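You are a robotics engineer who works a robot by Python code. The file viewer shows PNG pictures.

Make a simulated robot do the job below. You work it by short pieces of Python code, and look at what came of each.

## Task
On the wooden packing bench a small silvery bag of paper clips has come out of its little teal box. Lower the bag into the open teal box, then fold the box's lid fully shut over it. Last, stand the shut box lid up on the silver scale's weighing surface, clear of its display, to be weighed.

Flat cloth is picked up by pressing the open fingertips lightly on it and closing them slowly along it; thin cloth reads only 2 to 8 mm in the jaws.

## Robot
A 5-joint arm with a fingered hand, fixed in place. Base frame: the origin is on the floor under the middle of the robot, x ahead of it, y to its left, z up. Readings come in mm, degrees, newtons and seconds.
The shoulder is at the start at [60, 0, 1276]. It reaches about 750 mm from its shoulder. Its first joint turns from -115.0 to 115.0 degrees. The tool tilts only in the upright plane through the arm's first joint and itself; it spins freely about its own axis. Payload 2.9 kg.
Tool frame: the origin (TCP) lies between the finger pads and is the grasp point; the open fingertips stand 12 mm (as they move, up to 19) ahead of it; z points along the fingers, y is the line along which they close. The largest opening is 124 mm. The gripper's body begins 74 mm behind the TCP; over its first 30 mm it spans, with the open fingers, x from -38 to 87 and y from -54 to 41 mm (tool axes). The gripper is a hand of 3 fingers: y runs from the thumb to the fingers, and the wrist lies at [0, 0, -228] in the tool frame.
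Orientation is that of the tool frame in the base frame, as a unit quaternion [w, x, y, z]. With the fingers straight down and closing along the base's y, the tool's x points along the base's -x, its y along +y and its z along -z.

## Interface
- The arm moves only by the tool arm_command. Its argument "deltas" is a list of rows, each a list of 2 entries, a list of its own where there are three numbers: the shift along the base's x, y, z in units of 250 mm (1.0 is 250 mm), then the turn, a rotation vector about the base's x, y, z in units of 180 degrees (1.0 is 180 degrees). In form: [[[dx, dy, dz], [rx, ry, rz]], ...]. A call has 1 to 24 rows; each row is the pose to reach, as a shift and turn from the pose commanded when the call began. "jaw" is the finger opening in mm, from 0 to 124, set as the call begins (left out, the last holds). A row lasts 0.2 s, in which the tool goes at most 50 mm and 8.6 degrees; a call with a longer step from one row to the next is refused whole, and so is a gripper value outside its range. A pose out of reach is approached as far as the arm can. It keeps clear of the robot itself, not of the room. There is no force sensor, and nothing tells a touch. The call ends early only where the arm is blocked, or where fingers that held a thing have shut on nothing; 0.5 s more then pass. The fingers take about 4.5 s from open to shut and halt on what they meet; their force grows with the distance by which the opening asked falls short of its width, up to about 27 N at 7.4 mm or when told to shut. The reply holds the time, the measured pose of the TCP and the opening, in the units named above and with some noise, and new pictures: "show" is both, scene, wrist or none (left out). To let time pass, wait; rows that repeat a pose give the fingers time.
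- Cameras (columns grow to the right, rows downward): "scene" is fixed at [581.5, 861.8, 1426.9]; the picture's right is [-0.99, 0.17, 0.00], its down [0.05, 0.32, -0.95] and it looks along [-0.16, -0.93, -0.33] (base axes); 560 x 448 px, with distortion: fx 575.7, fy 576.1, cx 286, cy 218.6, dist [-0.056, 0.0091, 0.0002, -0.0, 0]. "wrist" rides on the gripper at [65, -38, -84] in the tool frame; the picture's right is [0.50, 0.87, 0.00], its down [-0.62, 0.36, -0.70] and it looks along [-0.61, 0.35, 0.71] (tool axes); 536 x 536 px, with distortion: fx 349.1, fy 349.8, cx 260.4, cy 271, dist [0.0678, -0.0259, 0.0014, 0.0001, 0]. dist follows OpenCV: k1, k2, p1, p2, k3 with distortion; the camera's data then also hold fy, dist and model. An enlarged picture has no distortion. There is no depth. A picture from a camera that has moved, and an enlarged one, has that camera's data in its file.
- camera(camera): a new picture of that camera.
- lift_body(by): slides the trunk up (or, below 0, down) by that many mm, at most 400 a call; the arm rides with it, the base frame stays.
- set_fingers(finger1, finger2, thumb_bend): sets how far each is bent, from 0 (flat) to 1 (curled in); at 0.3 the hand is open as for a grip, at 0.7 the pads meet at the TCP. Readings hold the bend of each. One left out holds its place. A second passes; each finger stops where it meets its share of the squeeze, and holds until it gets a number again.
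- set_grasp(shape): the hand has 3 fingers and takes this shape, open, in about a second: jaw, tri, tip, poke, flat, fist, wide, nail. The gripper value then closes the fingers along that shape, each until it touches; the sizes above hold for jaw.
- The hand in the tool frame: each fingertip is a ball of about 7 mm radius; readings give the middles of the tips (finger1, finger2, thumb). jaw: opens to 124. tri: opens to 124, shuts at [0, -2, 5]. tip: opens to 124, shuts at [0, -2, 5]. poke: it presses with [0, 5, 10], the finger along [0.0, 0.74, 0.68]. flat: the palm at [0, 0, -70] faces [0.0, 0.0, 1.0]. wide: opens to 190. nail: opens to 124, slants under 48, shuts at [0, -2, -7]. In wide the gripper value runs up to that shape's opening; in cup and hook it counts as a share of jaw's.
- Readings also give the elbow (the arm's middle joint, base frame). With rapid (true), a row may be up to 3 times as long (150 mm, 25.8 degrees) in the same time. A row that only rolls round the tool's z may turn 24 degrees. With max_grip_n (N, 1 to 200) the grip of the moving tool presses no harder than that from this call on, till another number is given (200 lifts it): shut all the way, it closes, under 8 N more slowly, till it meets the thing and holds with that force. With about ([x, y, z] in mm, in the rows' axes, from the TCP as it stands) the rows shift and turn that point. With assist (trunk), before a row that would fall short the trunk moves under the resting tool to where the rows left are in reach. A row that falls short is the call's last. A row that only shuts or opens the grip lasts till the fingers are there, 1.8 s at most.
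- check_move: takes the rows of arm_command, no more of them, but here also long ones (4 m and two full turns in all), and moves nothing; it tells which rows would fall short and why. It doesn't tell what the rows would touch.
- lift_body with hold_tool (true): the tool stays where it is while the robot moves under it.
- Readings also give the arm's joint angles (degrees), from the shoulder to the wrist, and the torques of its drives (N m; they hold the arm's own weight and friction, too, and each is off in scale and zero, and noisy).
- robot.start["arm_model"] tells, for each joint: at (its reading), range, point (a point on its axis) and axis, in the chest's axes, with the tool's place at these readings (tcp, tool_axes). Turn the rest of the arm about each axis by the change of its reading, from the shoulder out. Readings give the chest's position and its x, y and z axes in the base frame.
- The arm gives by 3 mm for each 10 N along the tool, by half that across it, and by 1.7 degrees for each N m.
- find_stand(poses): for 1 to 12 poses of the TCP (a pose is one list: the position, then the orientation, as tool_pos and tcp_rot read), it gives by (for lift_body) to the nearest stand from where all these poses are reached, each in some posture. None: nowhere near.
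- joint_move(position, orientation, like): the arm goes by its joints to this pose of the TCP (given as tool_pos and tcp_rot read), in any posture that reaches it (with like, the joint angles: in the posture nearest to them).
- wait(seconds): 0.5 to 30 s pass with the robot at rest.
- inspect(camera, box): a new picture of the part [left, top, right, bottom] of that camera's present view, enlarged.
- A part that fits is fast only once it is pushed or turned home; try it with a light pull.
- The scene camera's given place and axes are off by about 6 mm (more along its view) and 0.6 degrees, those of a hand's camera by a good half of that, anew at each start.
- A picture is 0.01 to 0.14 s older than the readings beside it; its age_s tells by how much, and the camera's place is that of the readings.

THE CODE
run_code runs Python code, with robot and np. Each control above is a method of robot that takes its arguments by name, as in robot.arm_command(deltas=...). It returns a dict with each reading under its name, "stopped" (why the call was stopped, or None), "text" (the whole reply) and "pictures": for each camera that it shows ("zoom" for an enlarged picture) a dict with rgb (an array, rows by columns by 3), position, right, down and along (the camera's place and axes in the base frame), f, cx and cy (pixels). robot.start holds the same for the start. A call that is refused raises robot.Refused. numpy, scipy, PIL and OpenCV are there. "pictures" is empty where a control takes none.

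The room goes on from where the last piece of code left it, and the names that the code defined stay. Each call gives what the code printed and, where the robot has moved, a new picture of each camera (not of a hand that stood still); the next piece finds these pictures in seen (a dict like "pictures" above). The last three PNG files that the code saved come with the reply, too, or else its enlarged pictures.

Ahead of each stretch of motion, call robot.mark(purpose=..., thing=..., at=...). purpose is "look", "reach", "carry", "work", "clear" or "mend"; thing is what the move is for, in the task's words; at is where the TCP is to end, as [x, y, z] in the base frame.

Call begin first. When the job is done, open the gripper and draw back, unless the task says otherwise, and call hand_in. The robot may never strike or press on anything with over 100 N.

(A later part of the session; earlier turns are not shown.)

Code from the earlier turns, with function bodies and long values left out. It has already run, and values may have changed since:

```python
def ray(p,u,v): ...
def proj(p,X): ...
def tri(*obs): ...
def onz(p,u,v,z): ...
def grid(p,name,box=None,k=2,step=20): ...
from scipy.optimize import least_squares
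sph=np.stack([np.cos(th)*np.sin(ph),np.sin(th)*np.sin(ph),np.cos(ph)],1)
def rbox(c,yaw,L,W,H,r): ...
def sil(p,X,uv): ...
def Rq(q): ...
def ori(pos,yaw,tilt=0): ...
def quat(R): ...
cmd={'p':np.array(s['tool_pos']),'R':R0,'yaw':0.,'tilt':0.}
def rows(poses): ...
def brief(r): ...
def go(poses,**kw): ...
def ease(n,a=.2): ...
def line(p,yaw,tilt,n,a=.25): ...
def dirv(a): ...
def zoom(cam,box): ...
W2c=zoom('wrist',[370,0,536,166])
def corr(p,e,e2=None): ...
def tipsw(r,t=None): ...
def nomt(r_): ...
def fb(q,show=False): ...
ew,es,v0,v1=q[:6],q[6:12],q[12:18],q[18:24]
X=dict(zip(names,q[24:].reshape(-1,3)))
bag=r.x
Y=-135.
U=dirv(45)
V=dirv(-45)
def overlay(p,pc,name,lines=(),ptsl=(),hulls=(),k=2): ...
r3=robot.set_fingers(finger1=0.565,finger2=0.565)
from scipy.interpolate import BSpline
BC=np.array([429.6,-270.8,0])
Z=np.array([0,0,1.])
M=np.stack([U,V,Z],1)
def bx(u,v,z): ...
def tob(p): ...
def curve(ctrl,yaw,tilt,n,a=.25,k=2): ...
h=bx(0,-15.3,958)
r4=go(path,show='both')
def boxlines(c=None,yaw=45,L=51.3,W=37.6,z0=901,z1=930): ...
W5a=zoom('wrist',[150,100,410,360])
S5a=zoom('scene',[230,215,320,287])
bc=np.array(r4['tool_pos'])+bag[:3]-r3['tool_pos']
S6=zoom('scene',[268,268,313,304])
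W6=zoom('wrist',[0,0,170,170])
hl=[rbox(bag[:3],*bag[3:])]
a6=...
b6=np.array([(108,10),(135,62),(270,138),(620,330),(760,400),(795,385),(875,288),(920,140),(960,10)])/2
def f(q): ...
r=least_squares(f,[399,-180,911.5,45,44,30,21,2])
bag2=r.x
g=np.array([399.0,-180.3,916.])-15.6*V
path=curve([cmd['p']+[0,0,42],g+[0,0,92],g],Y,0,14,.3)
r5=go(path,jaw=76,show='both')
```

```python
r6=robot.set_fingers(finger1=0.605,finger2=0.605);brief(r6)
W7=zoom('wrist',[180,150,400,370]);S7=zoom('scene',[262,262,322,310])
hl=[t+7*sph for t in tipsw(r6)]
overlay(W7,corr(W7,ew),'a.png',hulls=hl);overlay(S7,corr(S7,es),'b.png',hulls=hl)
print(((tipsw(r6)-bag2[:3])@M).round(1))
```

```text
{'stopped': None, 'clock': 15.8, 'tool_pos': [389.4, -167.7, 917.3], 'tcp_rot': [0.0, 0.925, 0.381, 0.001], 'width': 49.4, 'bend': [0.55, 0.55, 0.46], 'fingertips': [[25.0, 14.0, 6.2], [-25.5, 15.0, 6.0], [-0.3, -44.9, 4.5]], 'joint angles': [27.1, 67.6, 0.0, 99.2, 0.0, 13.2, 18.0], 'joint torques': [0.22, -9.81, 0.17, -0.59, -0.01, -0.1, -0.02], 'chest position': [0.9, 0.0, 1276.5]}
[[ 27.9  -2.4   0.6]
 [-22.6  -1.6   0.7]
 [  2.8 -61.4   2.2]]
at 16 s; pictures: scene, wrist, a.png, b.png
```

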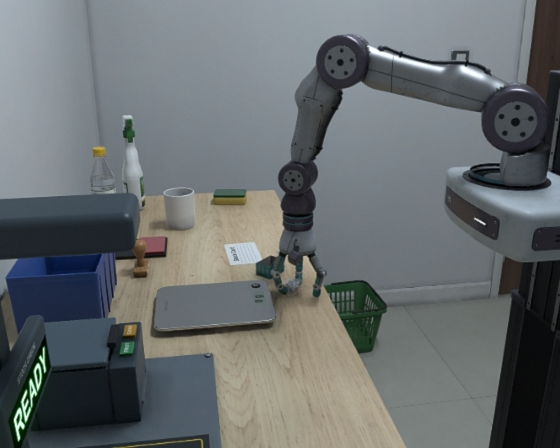

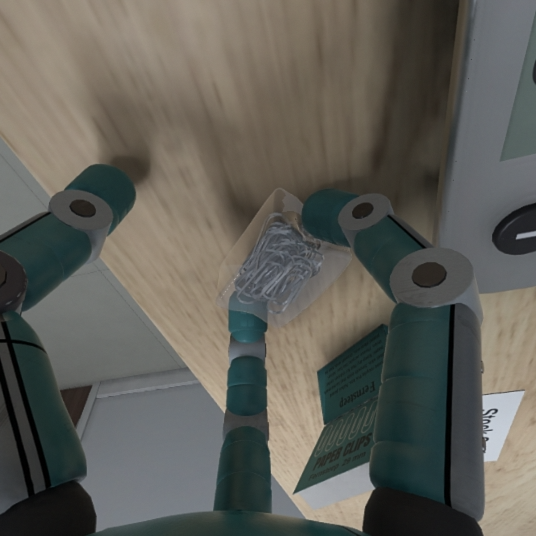

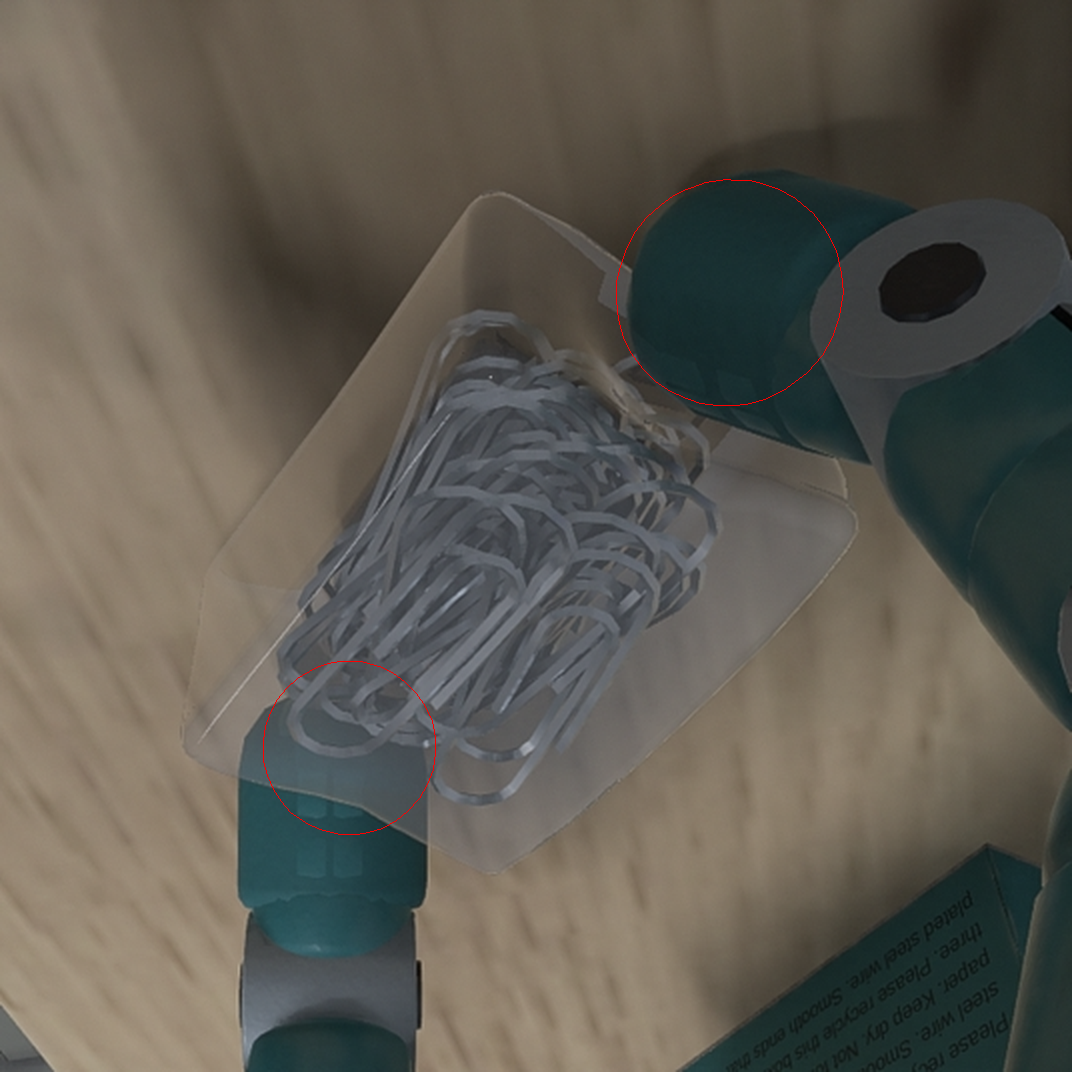

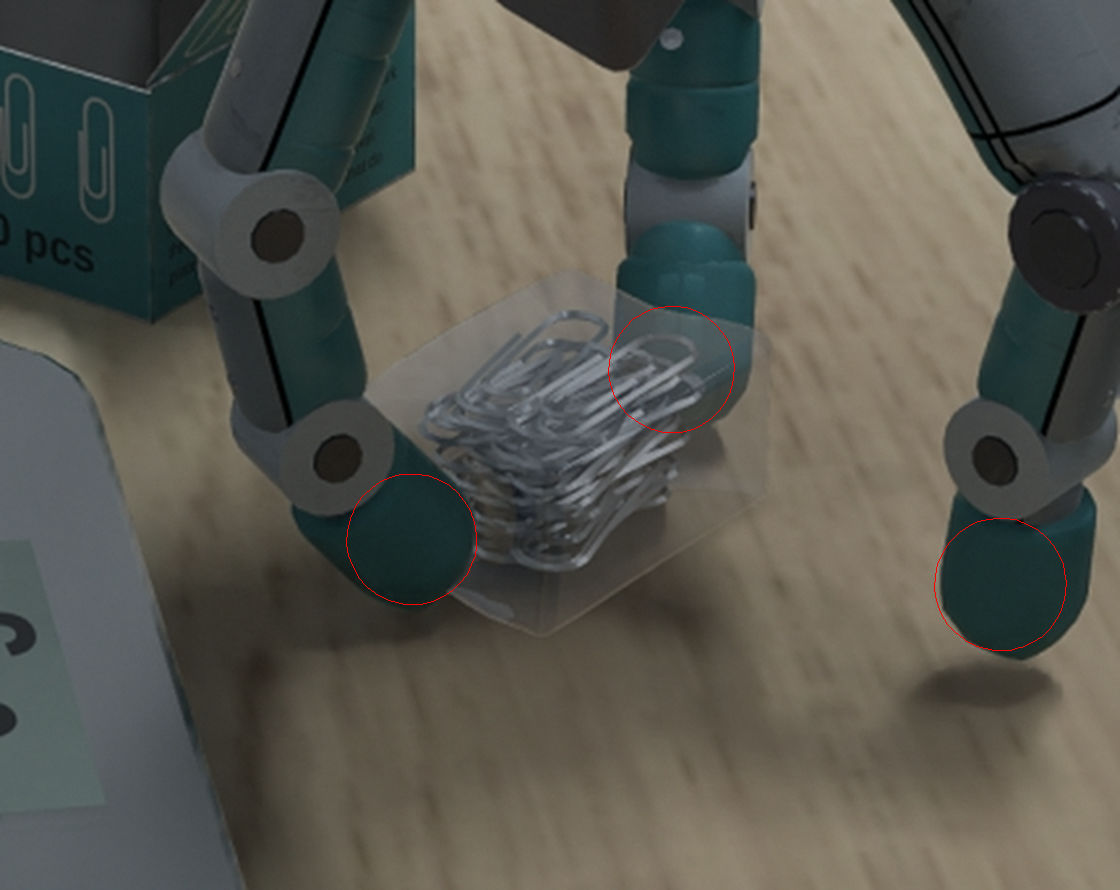

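```python
W7=zoom('wrist',[180,150,400,370]);S7=zoom('scene',[262,262,322,310])
overlay(W7,corr(W7,ew),'a.png',hulls=hl);overlay(S7,corr(S7,es),'b.png',hulls=hl)
```

```text
at 16 s; pictures: a.png, b.png
```

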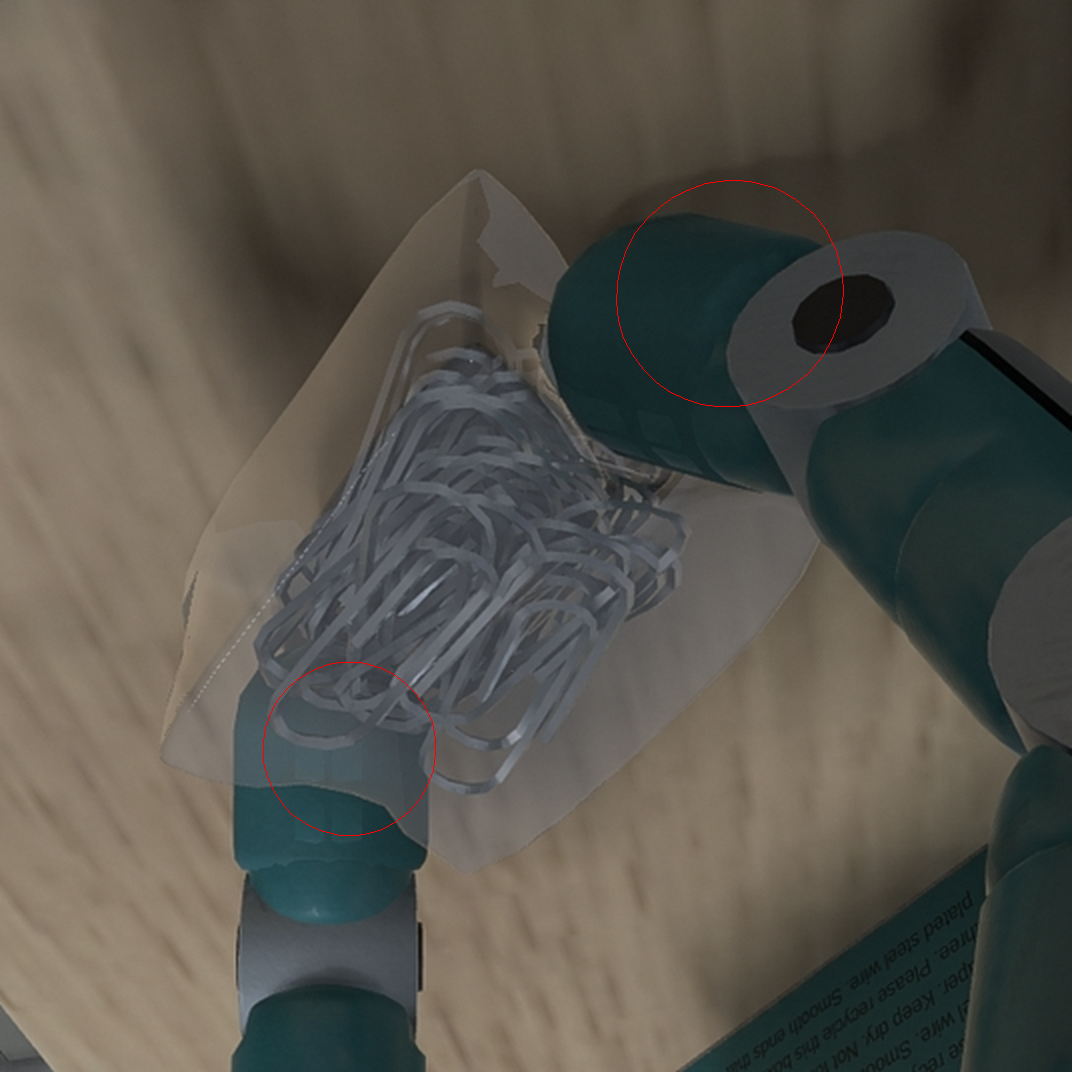

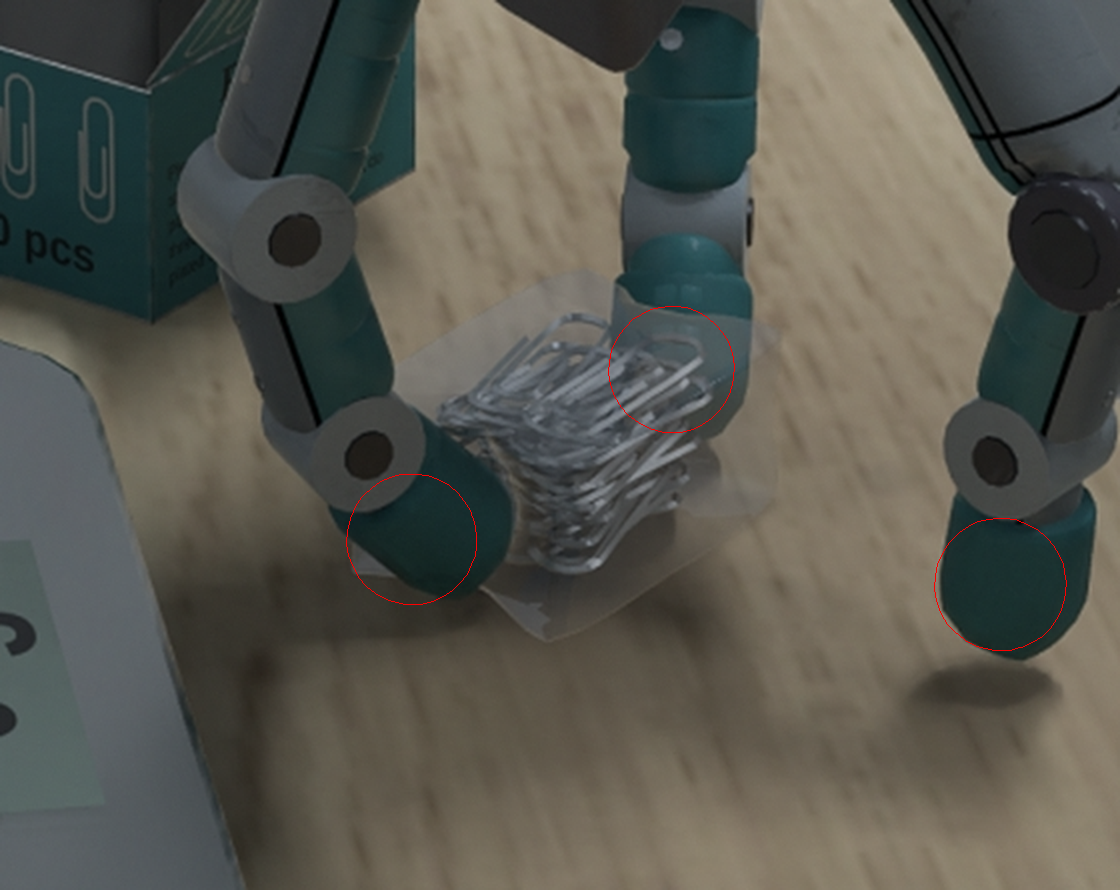

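```python
robot.mark(purpose='carry',thing='bag of paper clips',at=bx(0,-13,943).tolist())
r7=go(line(cmd['p']+[0,0,35],Y,0,6,.4),show='both')
W8=zoom('wrist',[180,150,400,370]);S8=zoom('scene',[262,248,322,296])
hl=[t+7*sph for t in tipsw(r7)]
overlay(W8,corr(W8,ew),'a.png',hulls=hl);overlay(S8,corr(S8,es),'b.png',hulls=hl)
```

```text
{'stopped': None, 'clock': 17.9, 'tool_pos': [387.4, -168.4, 950.9], 'tcp_rot': [0.0, 0.925, 0.381, 0.001], 'width': 45.0, 'bend': [0.59, 0.59, 0.46], 'fingertips': [[20.8, 11.5, 5.2], [-20.7, 11.9, 6.2], [-0.3, -44.9, 4.5]], 'joint angles': [27.3, 61.3, 0.0, 102.6, 0.0, 15.9, 17.9], 'joint torques': [-0.13, -10.11, 0.16, -0.54, 0.03, -0.06, 0.02], 'chest position': [0.8, 0.0, 1276.5]}
cmd [ 388.  -169.3  951. ] -135.0 0.0
at 18 s; pictures: scene, wrist, a.png, b.png
```

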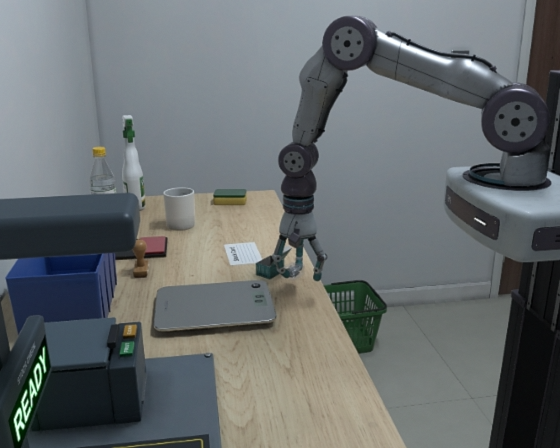

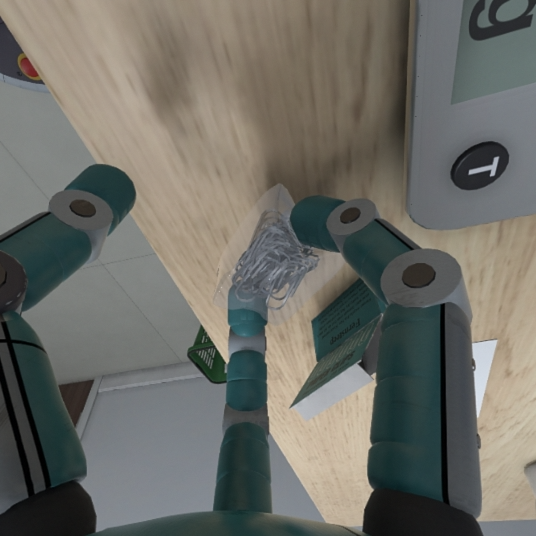

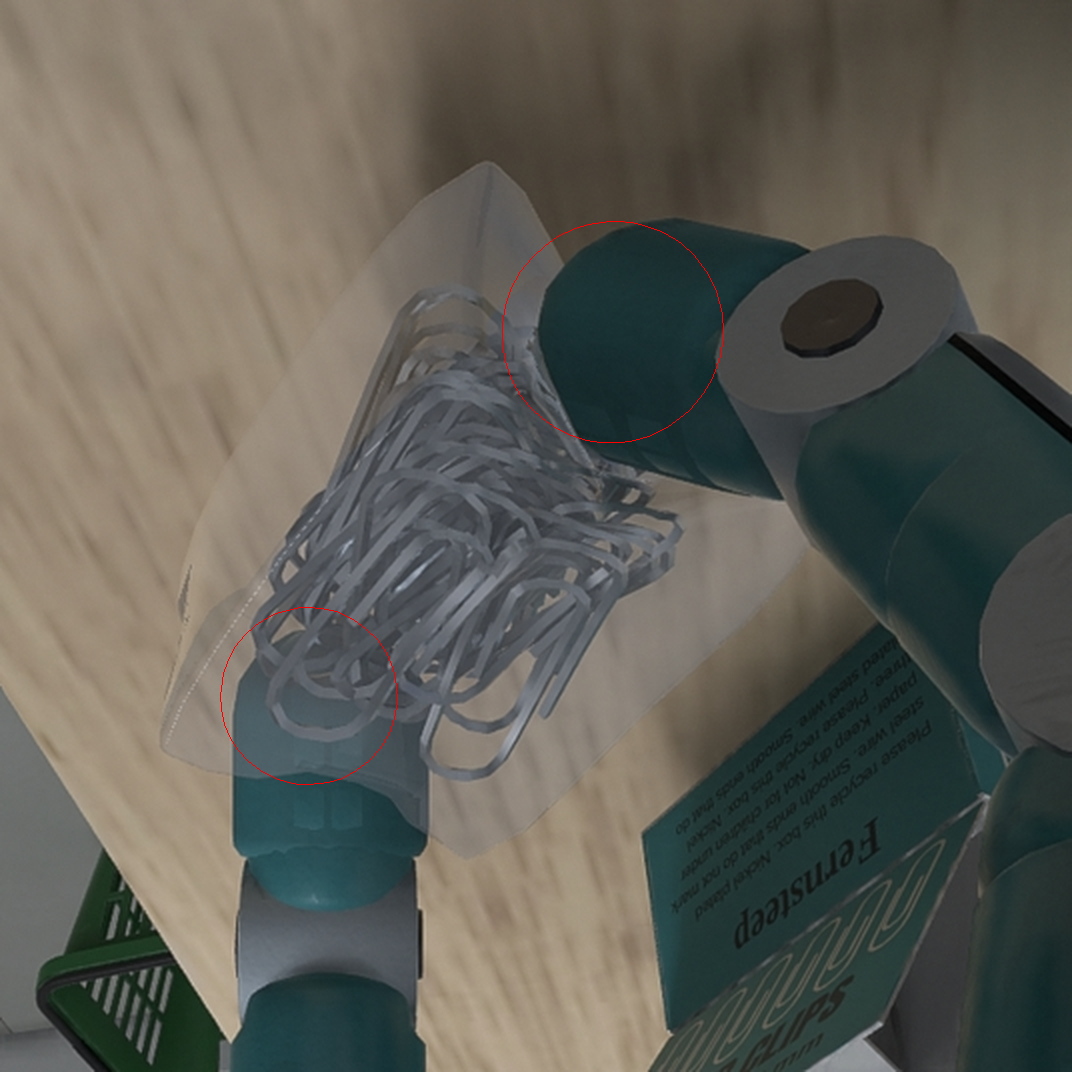

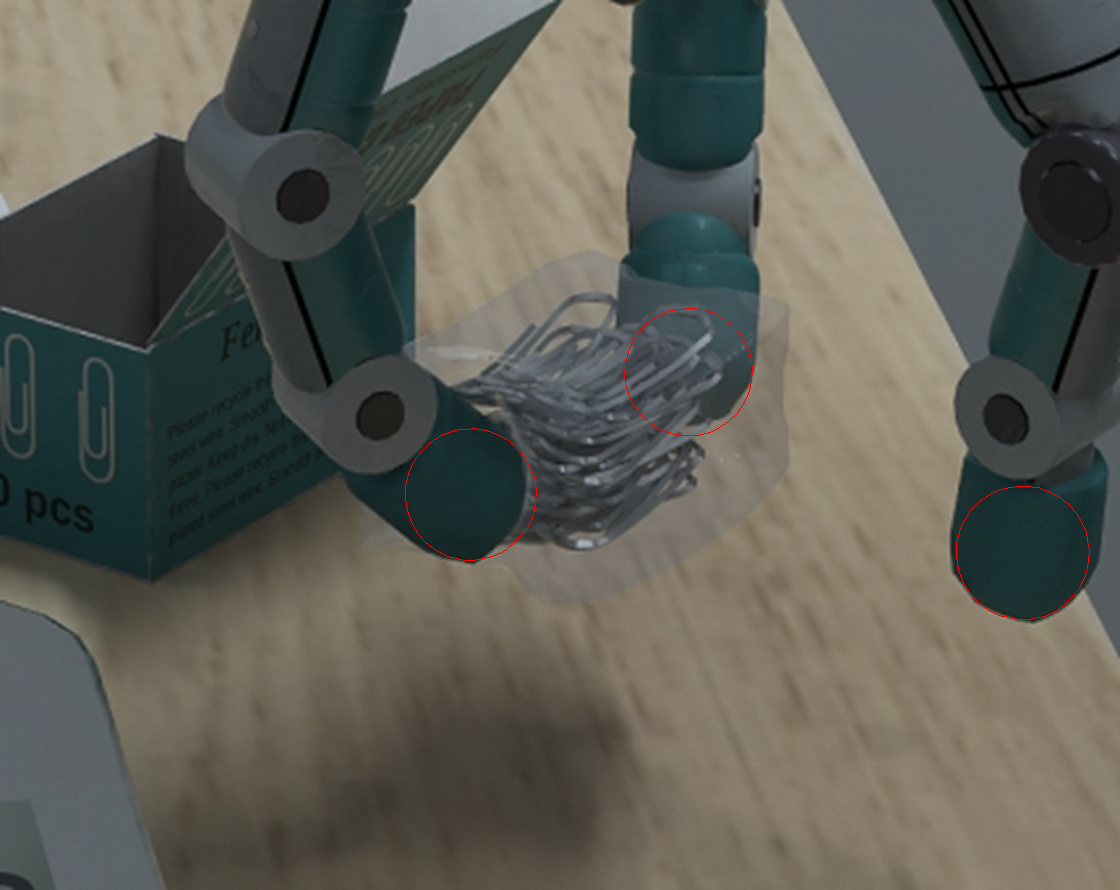

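```python
h=bx(0,-13.5,955)
path=curve([cmd['p']+[0,0,52],bx(0,-13.5,1015),h],Y,0,14,.3)
r8=go(path,show='both')
print(tob(r8['tool_pos']))
W9=zoom('wrist',[180,110,410,340]);S9=zoom('scene',[240,234,300,282])
overlay(W9,corr(W9,ew),'a.png',lines=boxlines());overlay(S9,corr(S9,es),'b.png',lines=boxlines())
```

```text
{'stopped': None, 'clock': 21.1, 'tool_pos': [421.1, -261.7, 955.7], 'tcp_rot': [-0.001, 0.925, 0.381, 0.001], 'width': 45.0, 'bend': [0.59, 0.59, 0.46], 'fingertips': [[20.8, 11.5, 5.2], [-19.1, 11.5, 4.9], [-0.3, -44.9, 4.5]], 'joint angles': [35.9, 69.3, 0.0, 75.5, 0.0, 35.2, 9.2], 'joint torques': [0.17, -11.0, 0.22, -1.43, 0.01, -0.22, -0.03], 'chest position': [0.9, -0.4, 1276.5]}
cmd [ 420.1 -261.3  955. ] -135.0 0.0
[  0.4 -12.4 955.7]
at 21 s; pictures: scene, wrist, a.png, b.png
```

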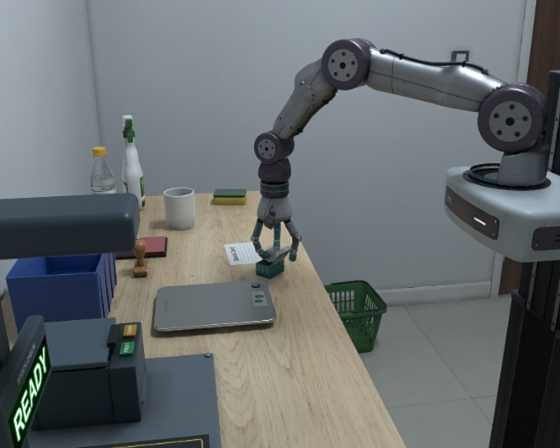

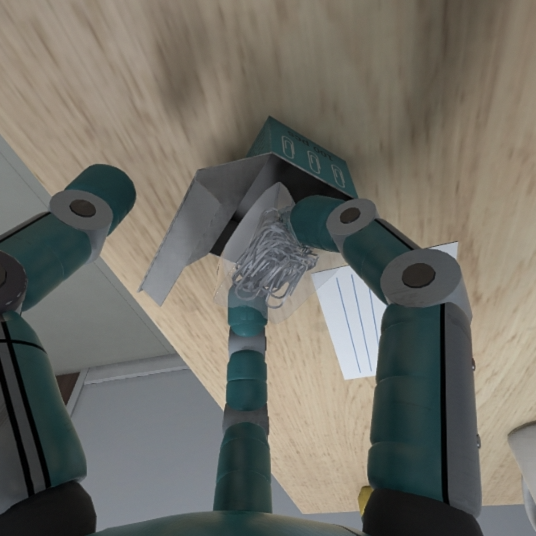

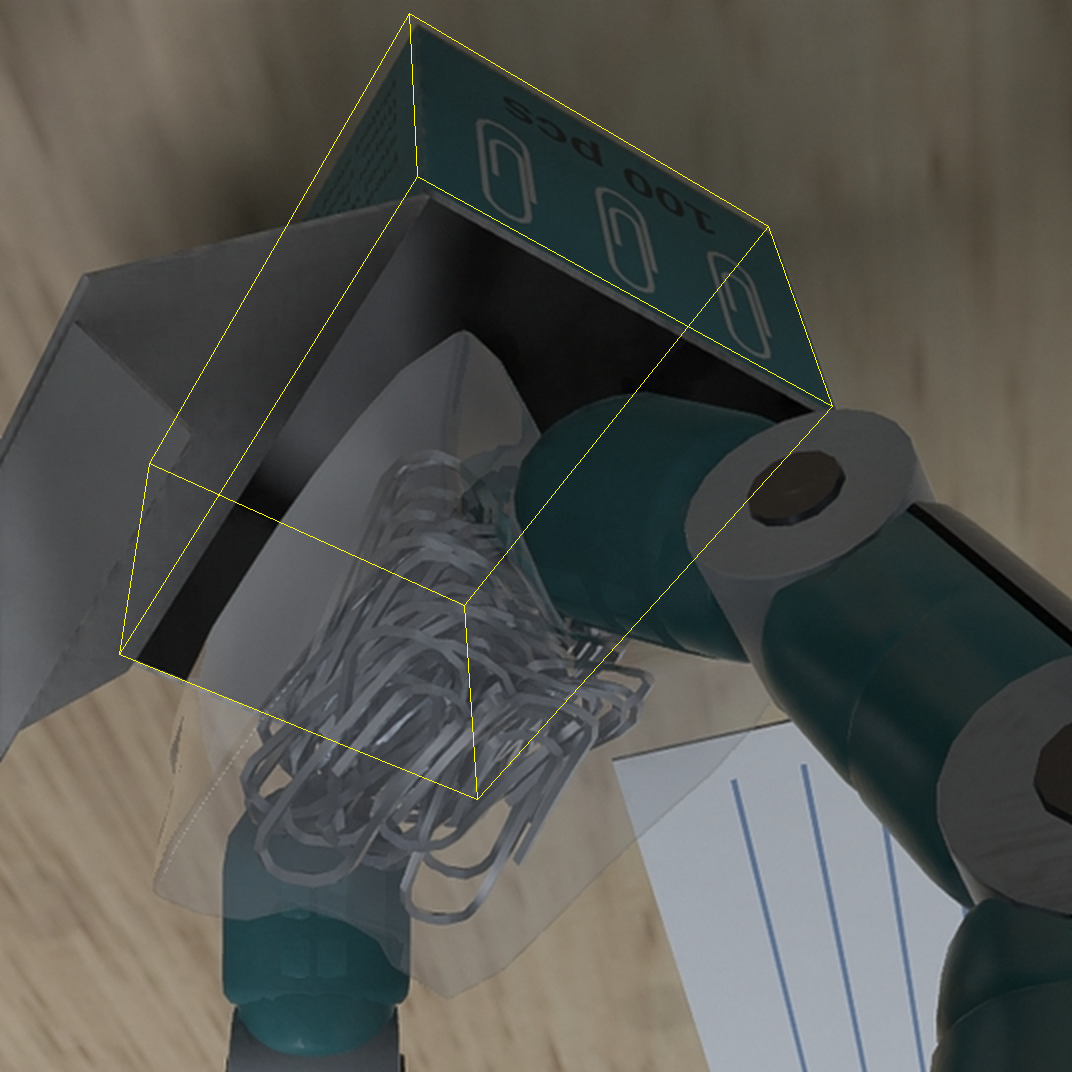

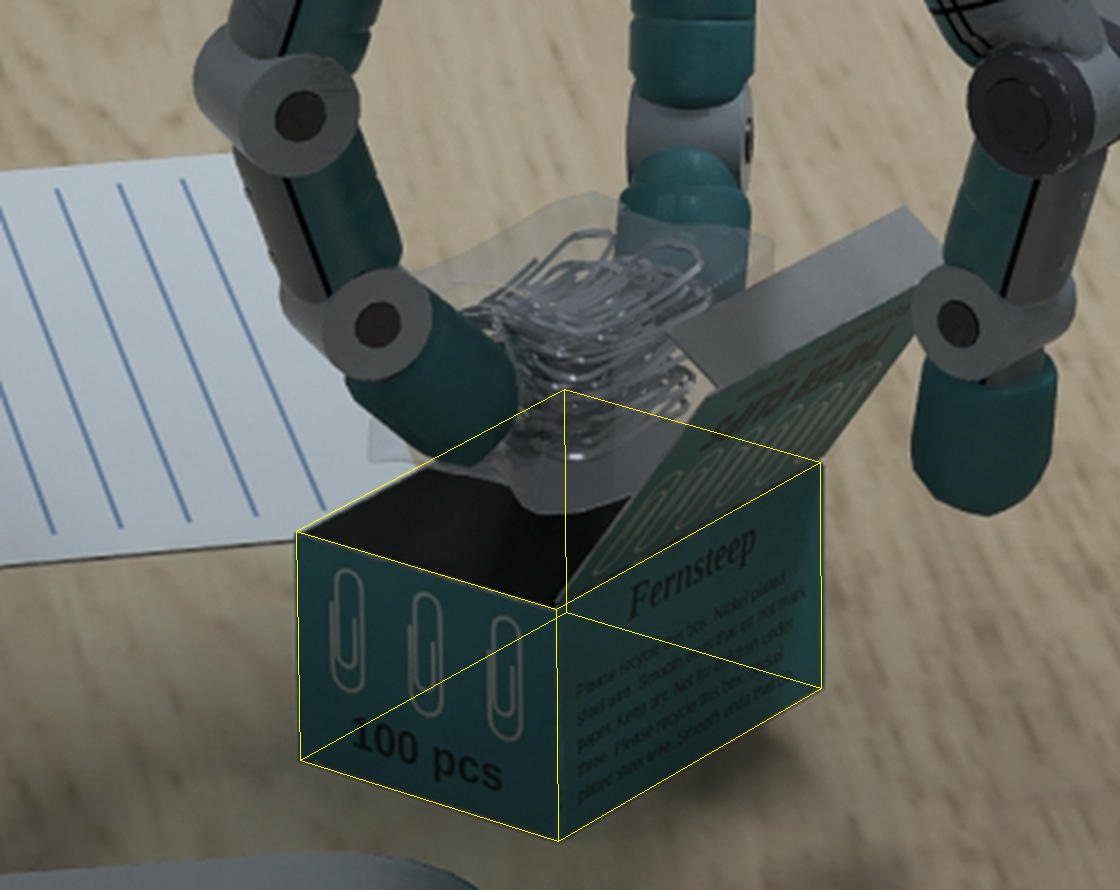

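```python
cw,cs=corr(W9,ew),corr(S9,es)
for n_,a,b in [('top -U+V',(448,997),(595,192)),('top -U-V',(155,888),(773,238)),('bot +U-V',(465,330),(530,508)),('top +U+V',(785,700),(400,280)),('bot -U-V',(180,720),(770,400)),('boxB',(425,190),(556,609)),('boxA',(832,412),(297,532)),('LB',(85,273),(706,396)),('FB',(190,435),(665,333))]:
    x,e=tri((cw,a[0]/2,a[1]/2),(cs,b[0]/2,b[1]/2));print(n_,tob(x),e)
for z in (936,938,940): print(tob(onz(cs,185,230,z)),tob(onz(cw,140,255,z)))
```

```text
top -U+V [-24.   12.9 957. ] [0.4, 0.4]
top -U-V [-22.1 -14.4 958.1] [0.4, 0.4]
bot +U-V [ 21.7 -12.7 939.4] [0.2, 0.2]
top +U+V [ 19.5   9.6 962. ] [1.7, 1.7]
bot -U-V [-24.  -12.9 936.9] [0.0, 0.0]
boxB [ 24.5 -17.7 929.2] [0.3, 0.3]
boxA [ 25.   19.3 929.5] [0.2, 0.2]
LB [ 24.7 -39.4 960.8] [0.2, 0.2]
FB [ 21.4 -31.3 965.3] [0.2, 0.2]
[ 15.4  15.7 936. ] [ -0.4 -15.6 936. ]
[ 19.   12.9 938. ] [  0.9 -16.2 938. ]
[ 22.6  10.  940. ] [  2.3 -16.8 940. ]
at 21 s; pictures: none, as the robot has not moved
```

```python
r9=go(line(bx(0,-13.4,940.8),Y,0,5,.4),show='both')
print(tob(r9['tool_pos']))
W9=zoom('wrist',[180,110,410,340]);S9=zoom('scene',[240,234,300,282])
overlay(W9,corr(W9,ew),'a.png',lines=boxlines()[:1]);overlay(S9,corr(S9,es),'b.png',lines=boxlines()[1:2])
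```

```text
{'stopped': None, 'clock': 22.6, 'tool_pos': [421.6, -261.6, 941.4], 'tcp_rot': [-0.001, 0.925, 0.381, 0.001], 'width': 44.1, 'bend': [0.6, 0.6, 0.46], 'fingertips': [[19.8, 10.5, 4.8], [-19.9, 10.0, 4.5], [-0.3, -44.9, 4.5]], 'joint angles': [36.0, 71.5, 0.0, 74.1, 0.0, 34.2, 9.2], 'joint torques': [0.28, -10.43, 0.23, -1.37, -0.01, -0.16, -0.04], 'chest position': [0.8, -0.4, 1276.5]}
cmd [ 420.1 -261.3  940.8] -135.0 0.0
[  0.8 -12.2 941.4]
at 23 s; pictures: scene, wrist, a.png, b.png
```

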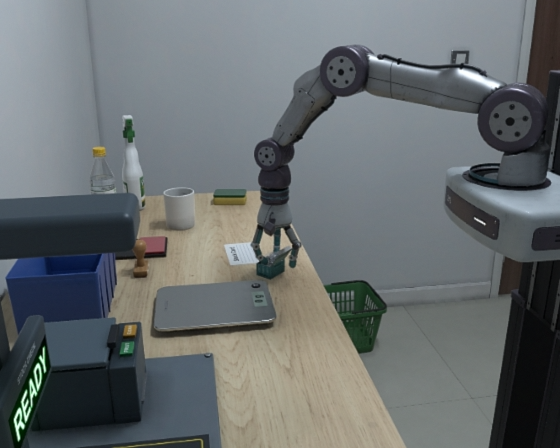

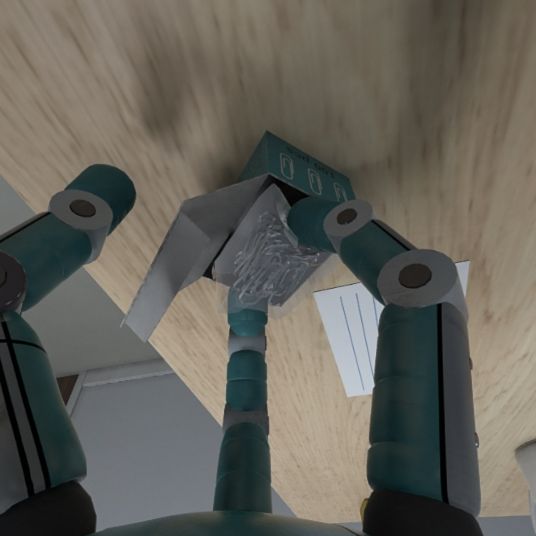

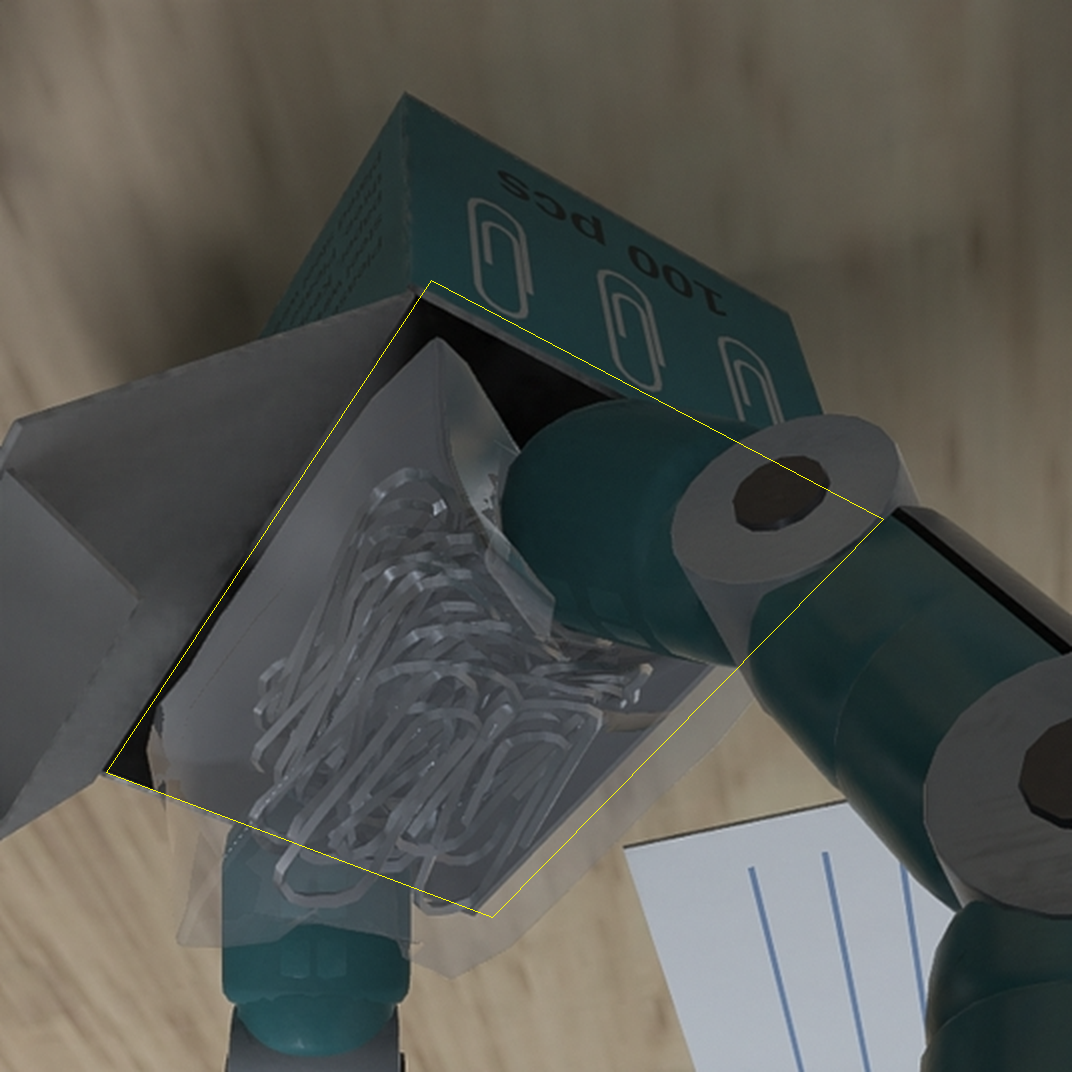

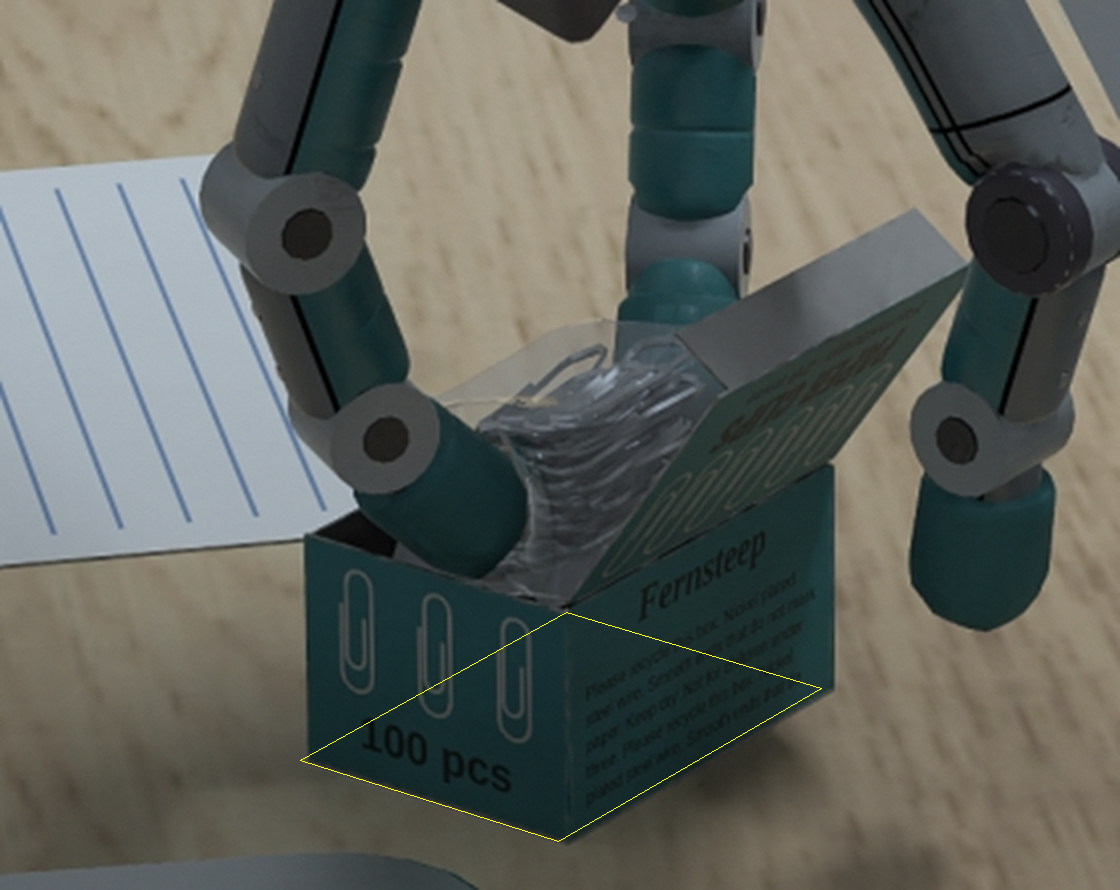

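```python
p=cmd['p']+[0,0,3.]
robot.mark(purpose='clear',thing='bag of paper clips',at=p.tolist())
r10=go([(cmd['p']+[0,0,dz],Y,0) for dz in (.8,1.6,2.2,2.6,2.8,2.9,3.)],jaw=76,show='both')
```

```text
{'stopped': None, 'clock': 24.2, 'tool_pos': [420.1, -261.9, 943.9], 'tcp_rot': [-0.001, 0.925, 0.381, 0.001], 'width': 78.8, 'bend': [0.45, 0.45, 0.44], 'fingertips': [[39.0, 23.8, 4.6], [-39.4, 21.5, 4.9], [-0.3, -44.9, 4.5]], 'joint angles': [36.0, 71.0, 0.0, 74.6, 0.0, 34.3, 9.2], 'joint torques': [0.17, -10.73, 0.14, -1.59, 0.01, -0.11, -0.02], 'chest position': [0.8, -0.4, 1276.5]}
cmd [ 420.1 -261.3  943.8] -135.0 0
at 24 s; pictures: scene, wrist
```

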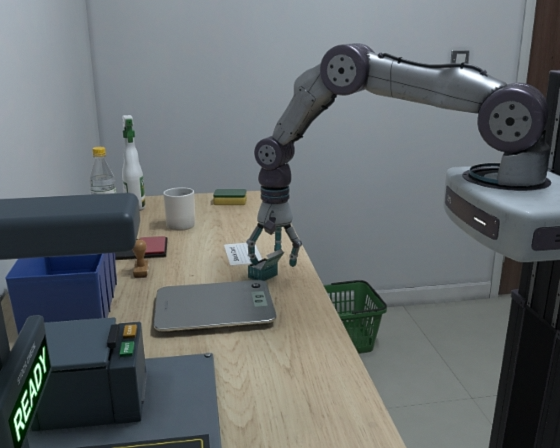

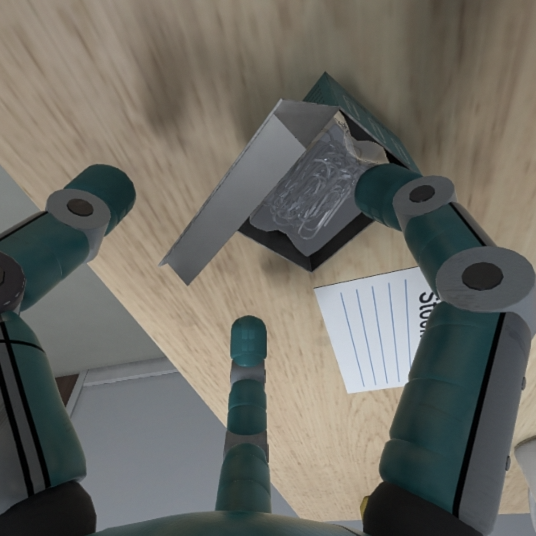

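```python
W10=zoom('wrist',[110,100,390,380]);S10=zoom('scene',[240,234,300,282])
grid(W10,'a.png');grid(S10,'b.png')
```

```text
at 25 s; pictures: a.png, b.png
```

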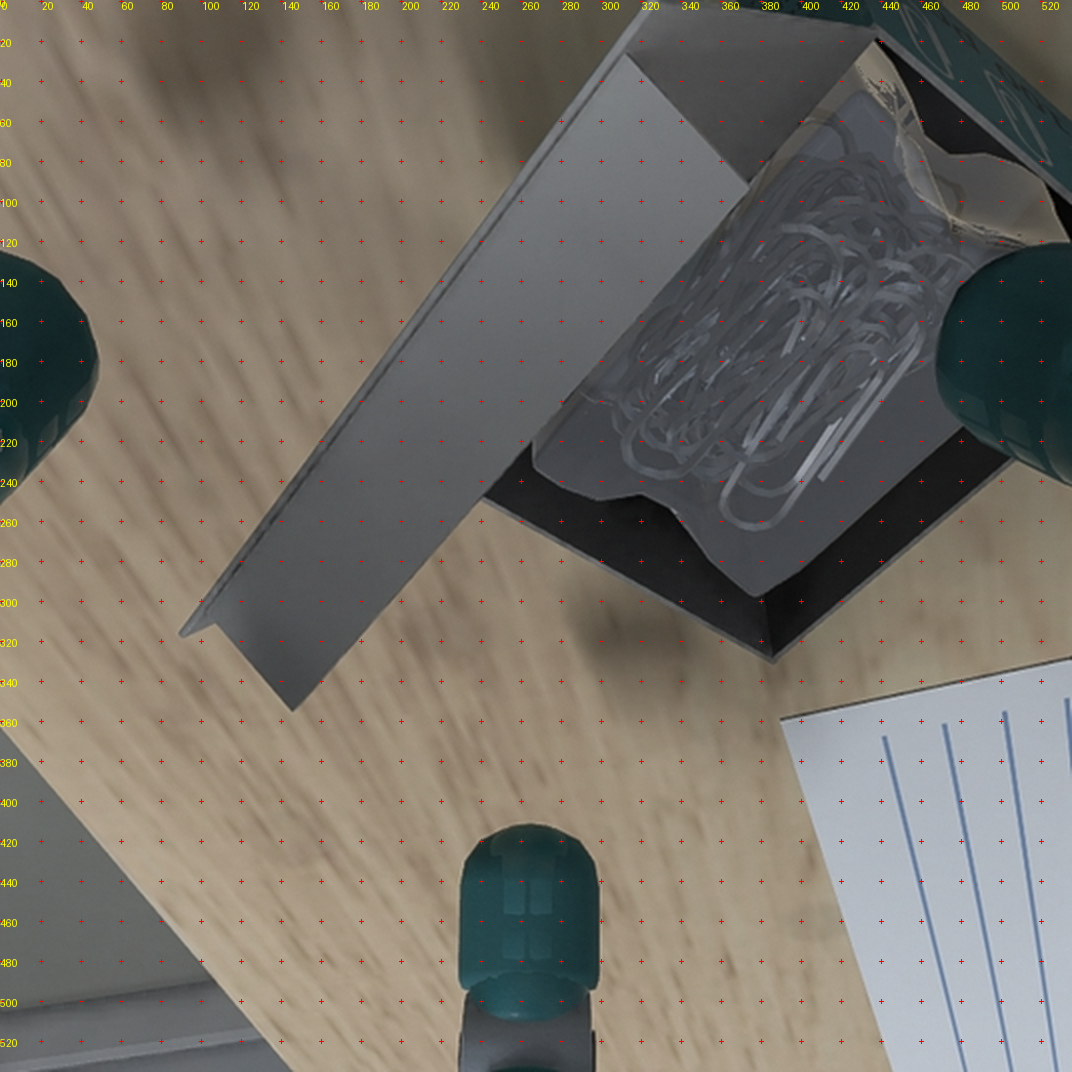

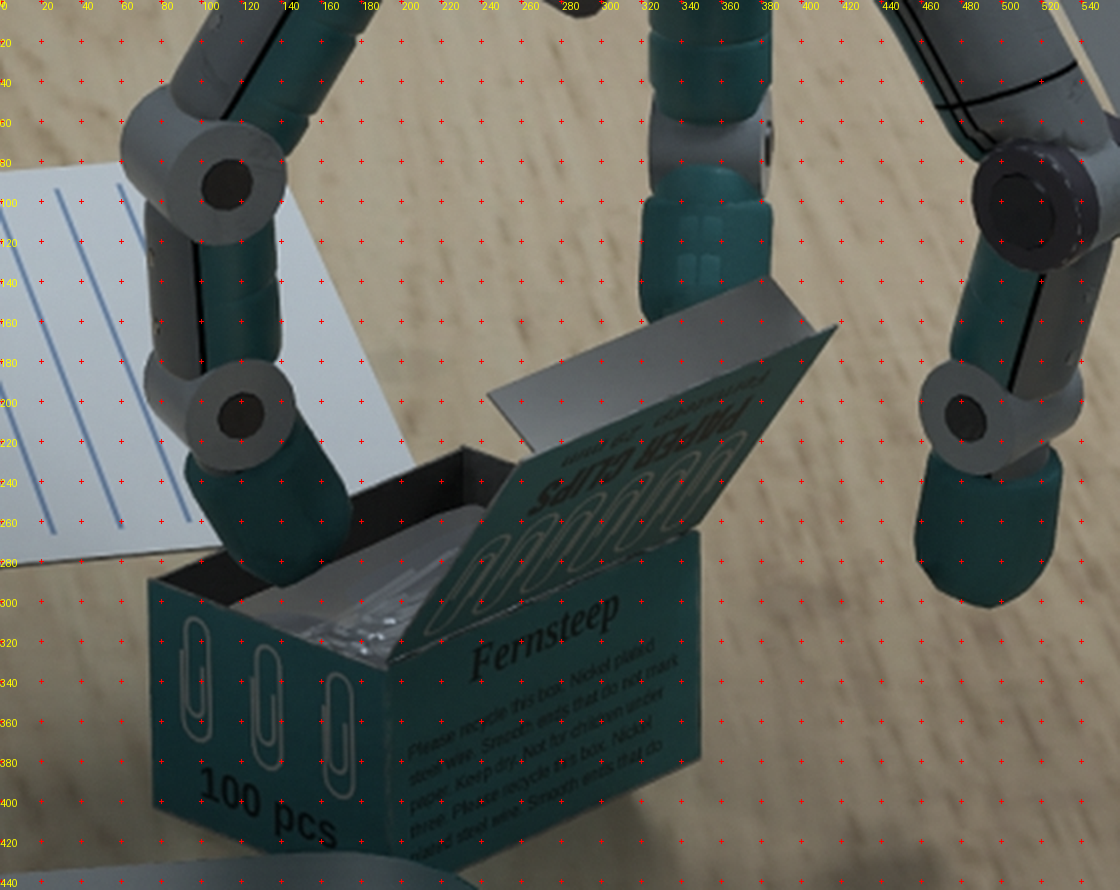

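```python
W10b=zoom('wrist',[230,50,450,270]);grid(W10b,'a.png')
cw,cs=corr(W10,ew),corr(S10,es)
Q={}
for n_,a,b in [('B',(436,11),(192.5,333)),('D',(386,331),(231,222)),('LC',(89,316),(419,160.5)),('FC',(145.5,355),(384,137)),('FB',(374,92),(243,196)),('bagcorner',(377,298),(236,251))]:
    x,e=tri((cw,*a),(cs,*b));Q[n_]=x;print(n_,x,tob(x),e)
for n_,b in [('A',(73,288.5)),('B',(192.5,333)),('C',(349,264.5)),('D',(231,222))]: print(n_,onz(cs,*b,930))
for uv in [(56,445),(100,468),(140,476),(300,440),(530,387),(42,400),(36,200)]: print('scale',onz(corr(W2c,ew),*uv,918))
print('card',onz(cw,389,359,901.3),X['c1'])
```

```text
B [ 455.4 -226.5  930.2] [ 49.6 -13.1 930.2] [0.0, 0.0]
D [ 438.6 -288.5  929.6] [ -6.2  18.9 929.6] [0.1, 0.1]
LC [ 401.6 -241.7  961.9] [  0.8 -40.4 961.9] [0.2, 0.2]
FC [ 408.7 -246.5  966.3] [  2.4 -32.  966.3] [0.0, 0.0]
FB [ 444.8 -217.6  966.5] [ 48.4 -26.9 966.5] [0.0, 0.0]
bagcorner [ 438.  -284.   924.1] [ -3.4  15.3 924.1] [0.1, 0.1]
A [ 479.3 -255.8  930. ]
B [ 455.4 -227.   930. ]
C [ 415.1 -258.7  930. ]
D [ 438.8 -287.7  930. ]
scale [ 449.6 -195.7  918. ]
scale [ 456.  -201.2  918. ]
scale [ 462.  -204.2  918. ]
scale [ 485.1 -204.6  918. ]
scale [ 516.6 -204.9  918. ]
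scale [ 447.8 -188.1  918. ]
scale [ 447.9 -160.8  918. ]
card [ 435.8 -329.2  901.3] [ 436.52307768 -330.2469883   900.95868921]
at 25 s; pictures: a.png
```

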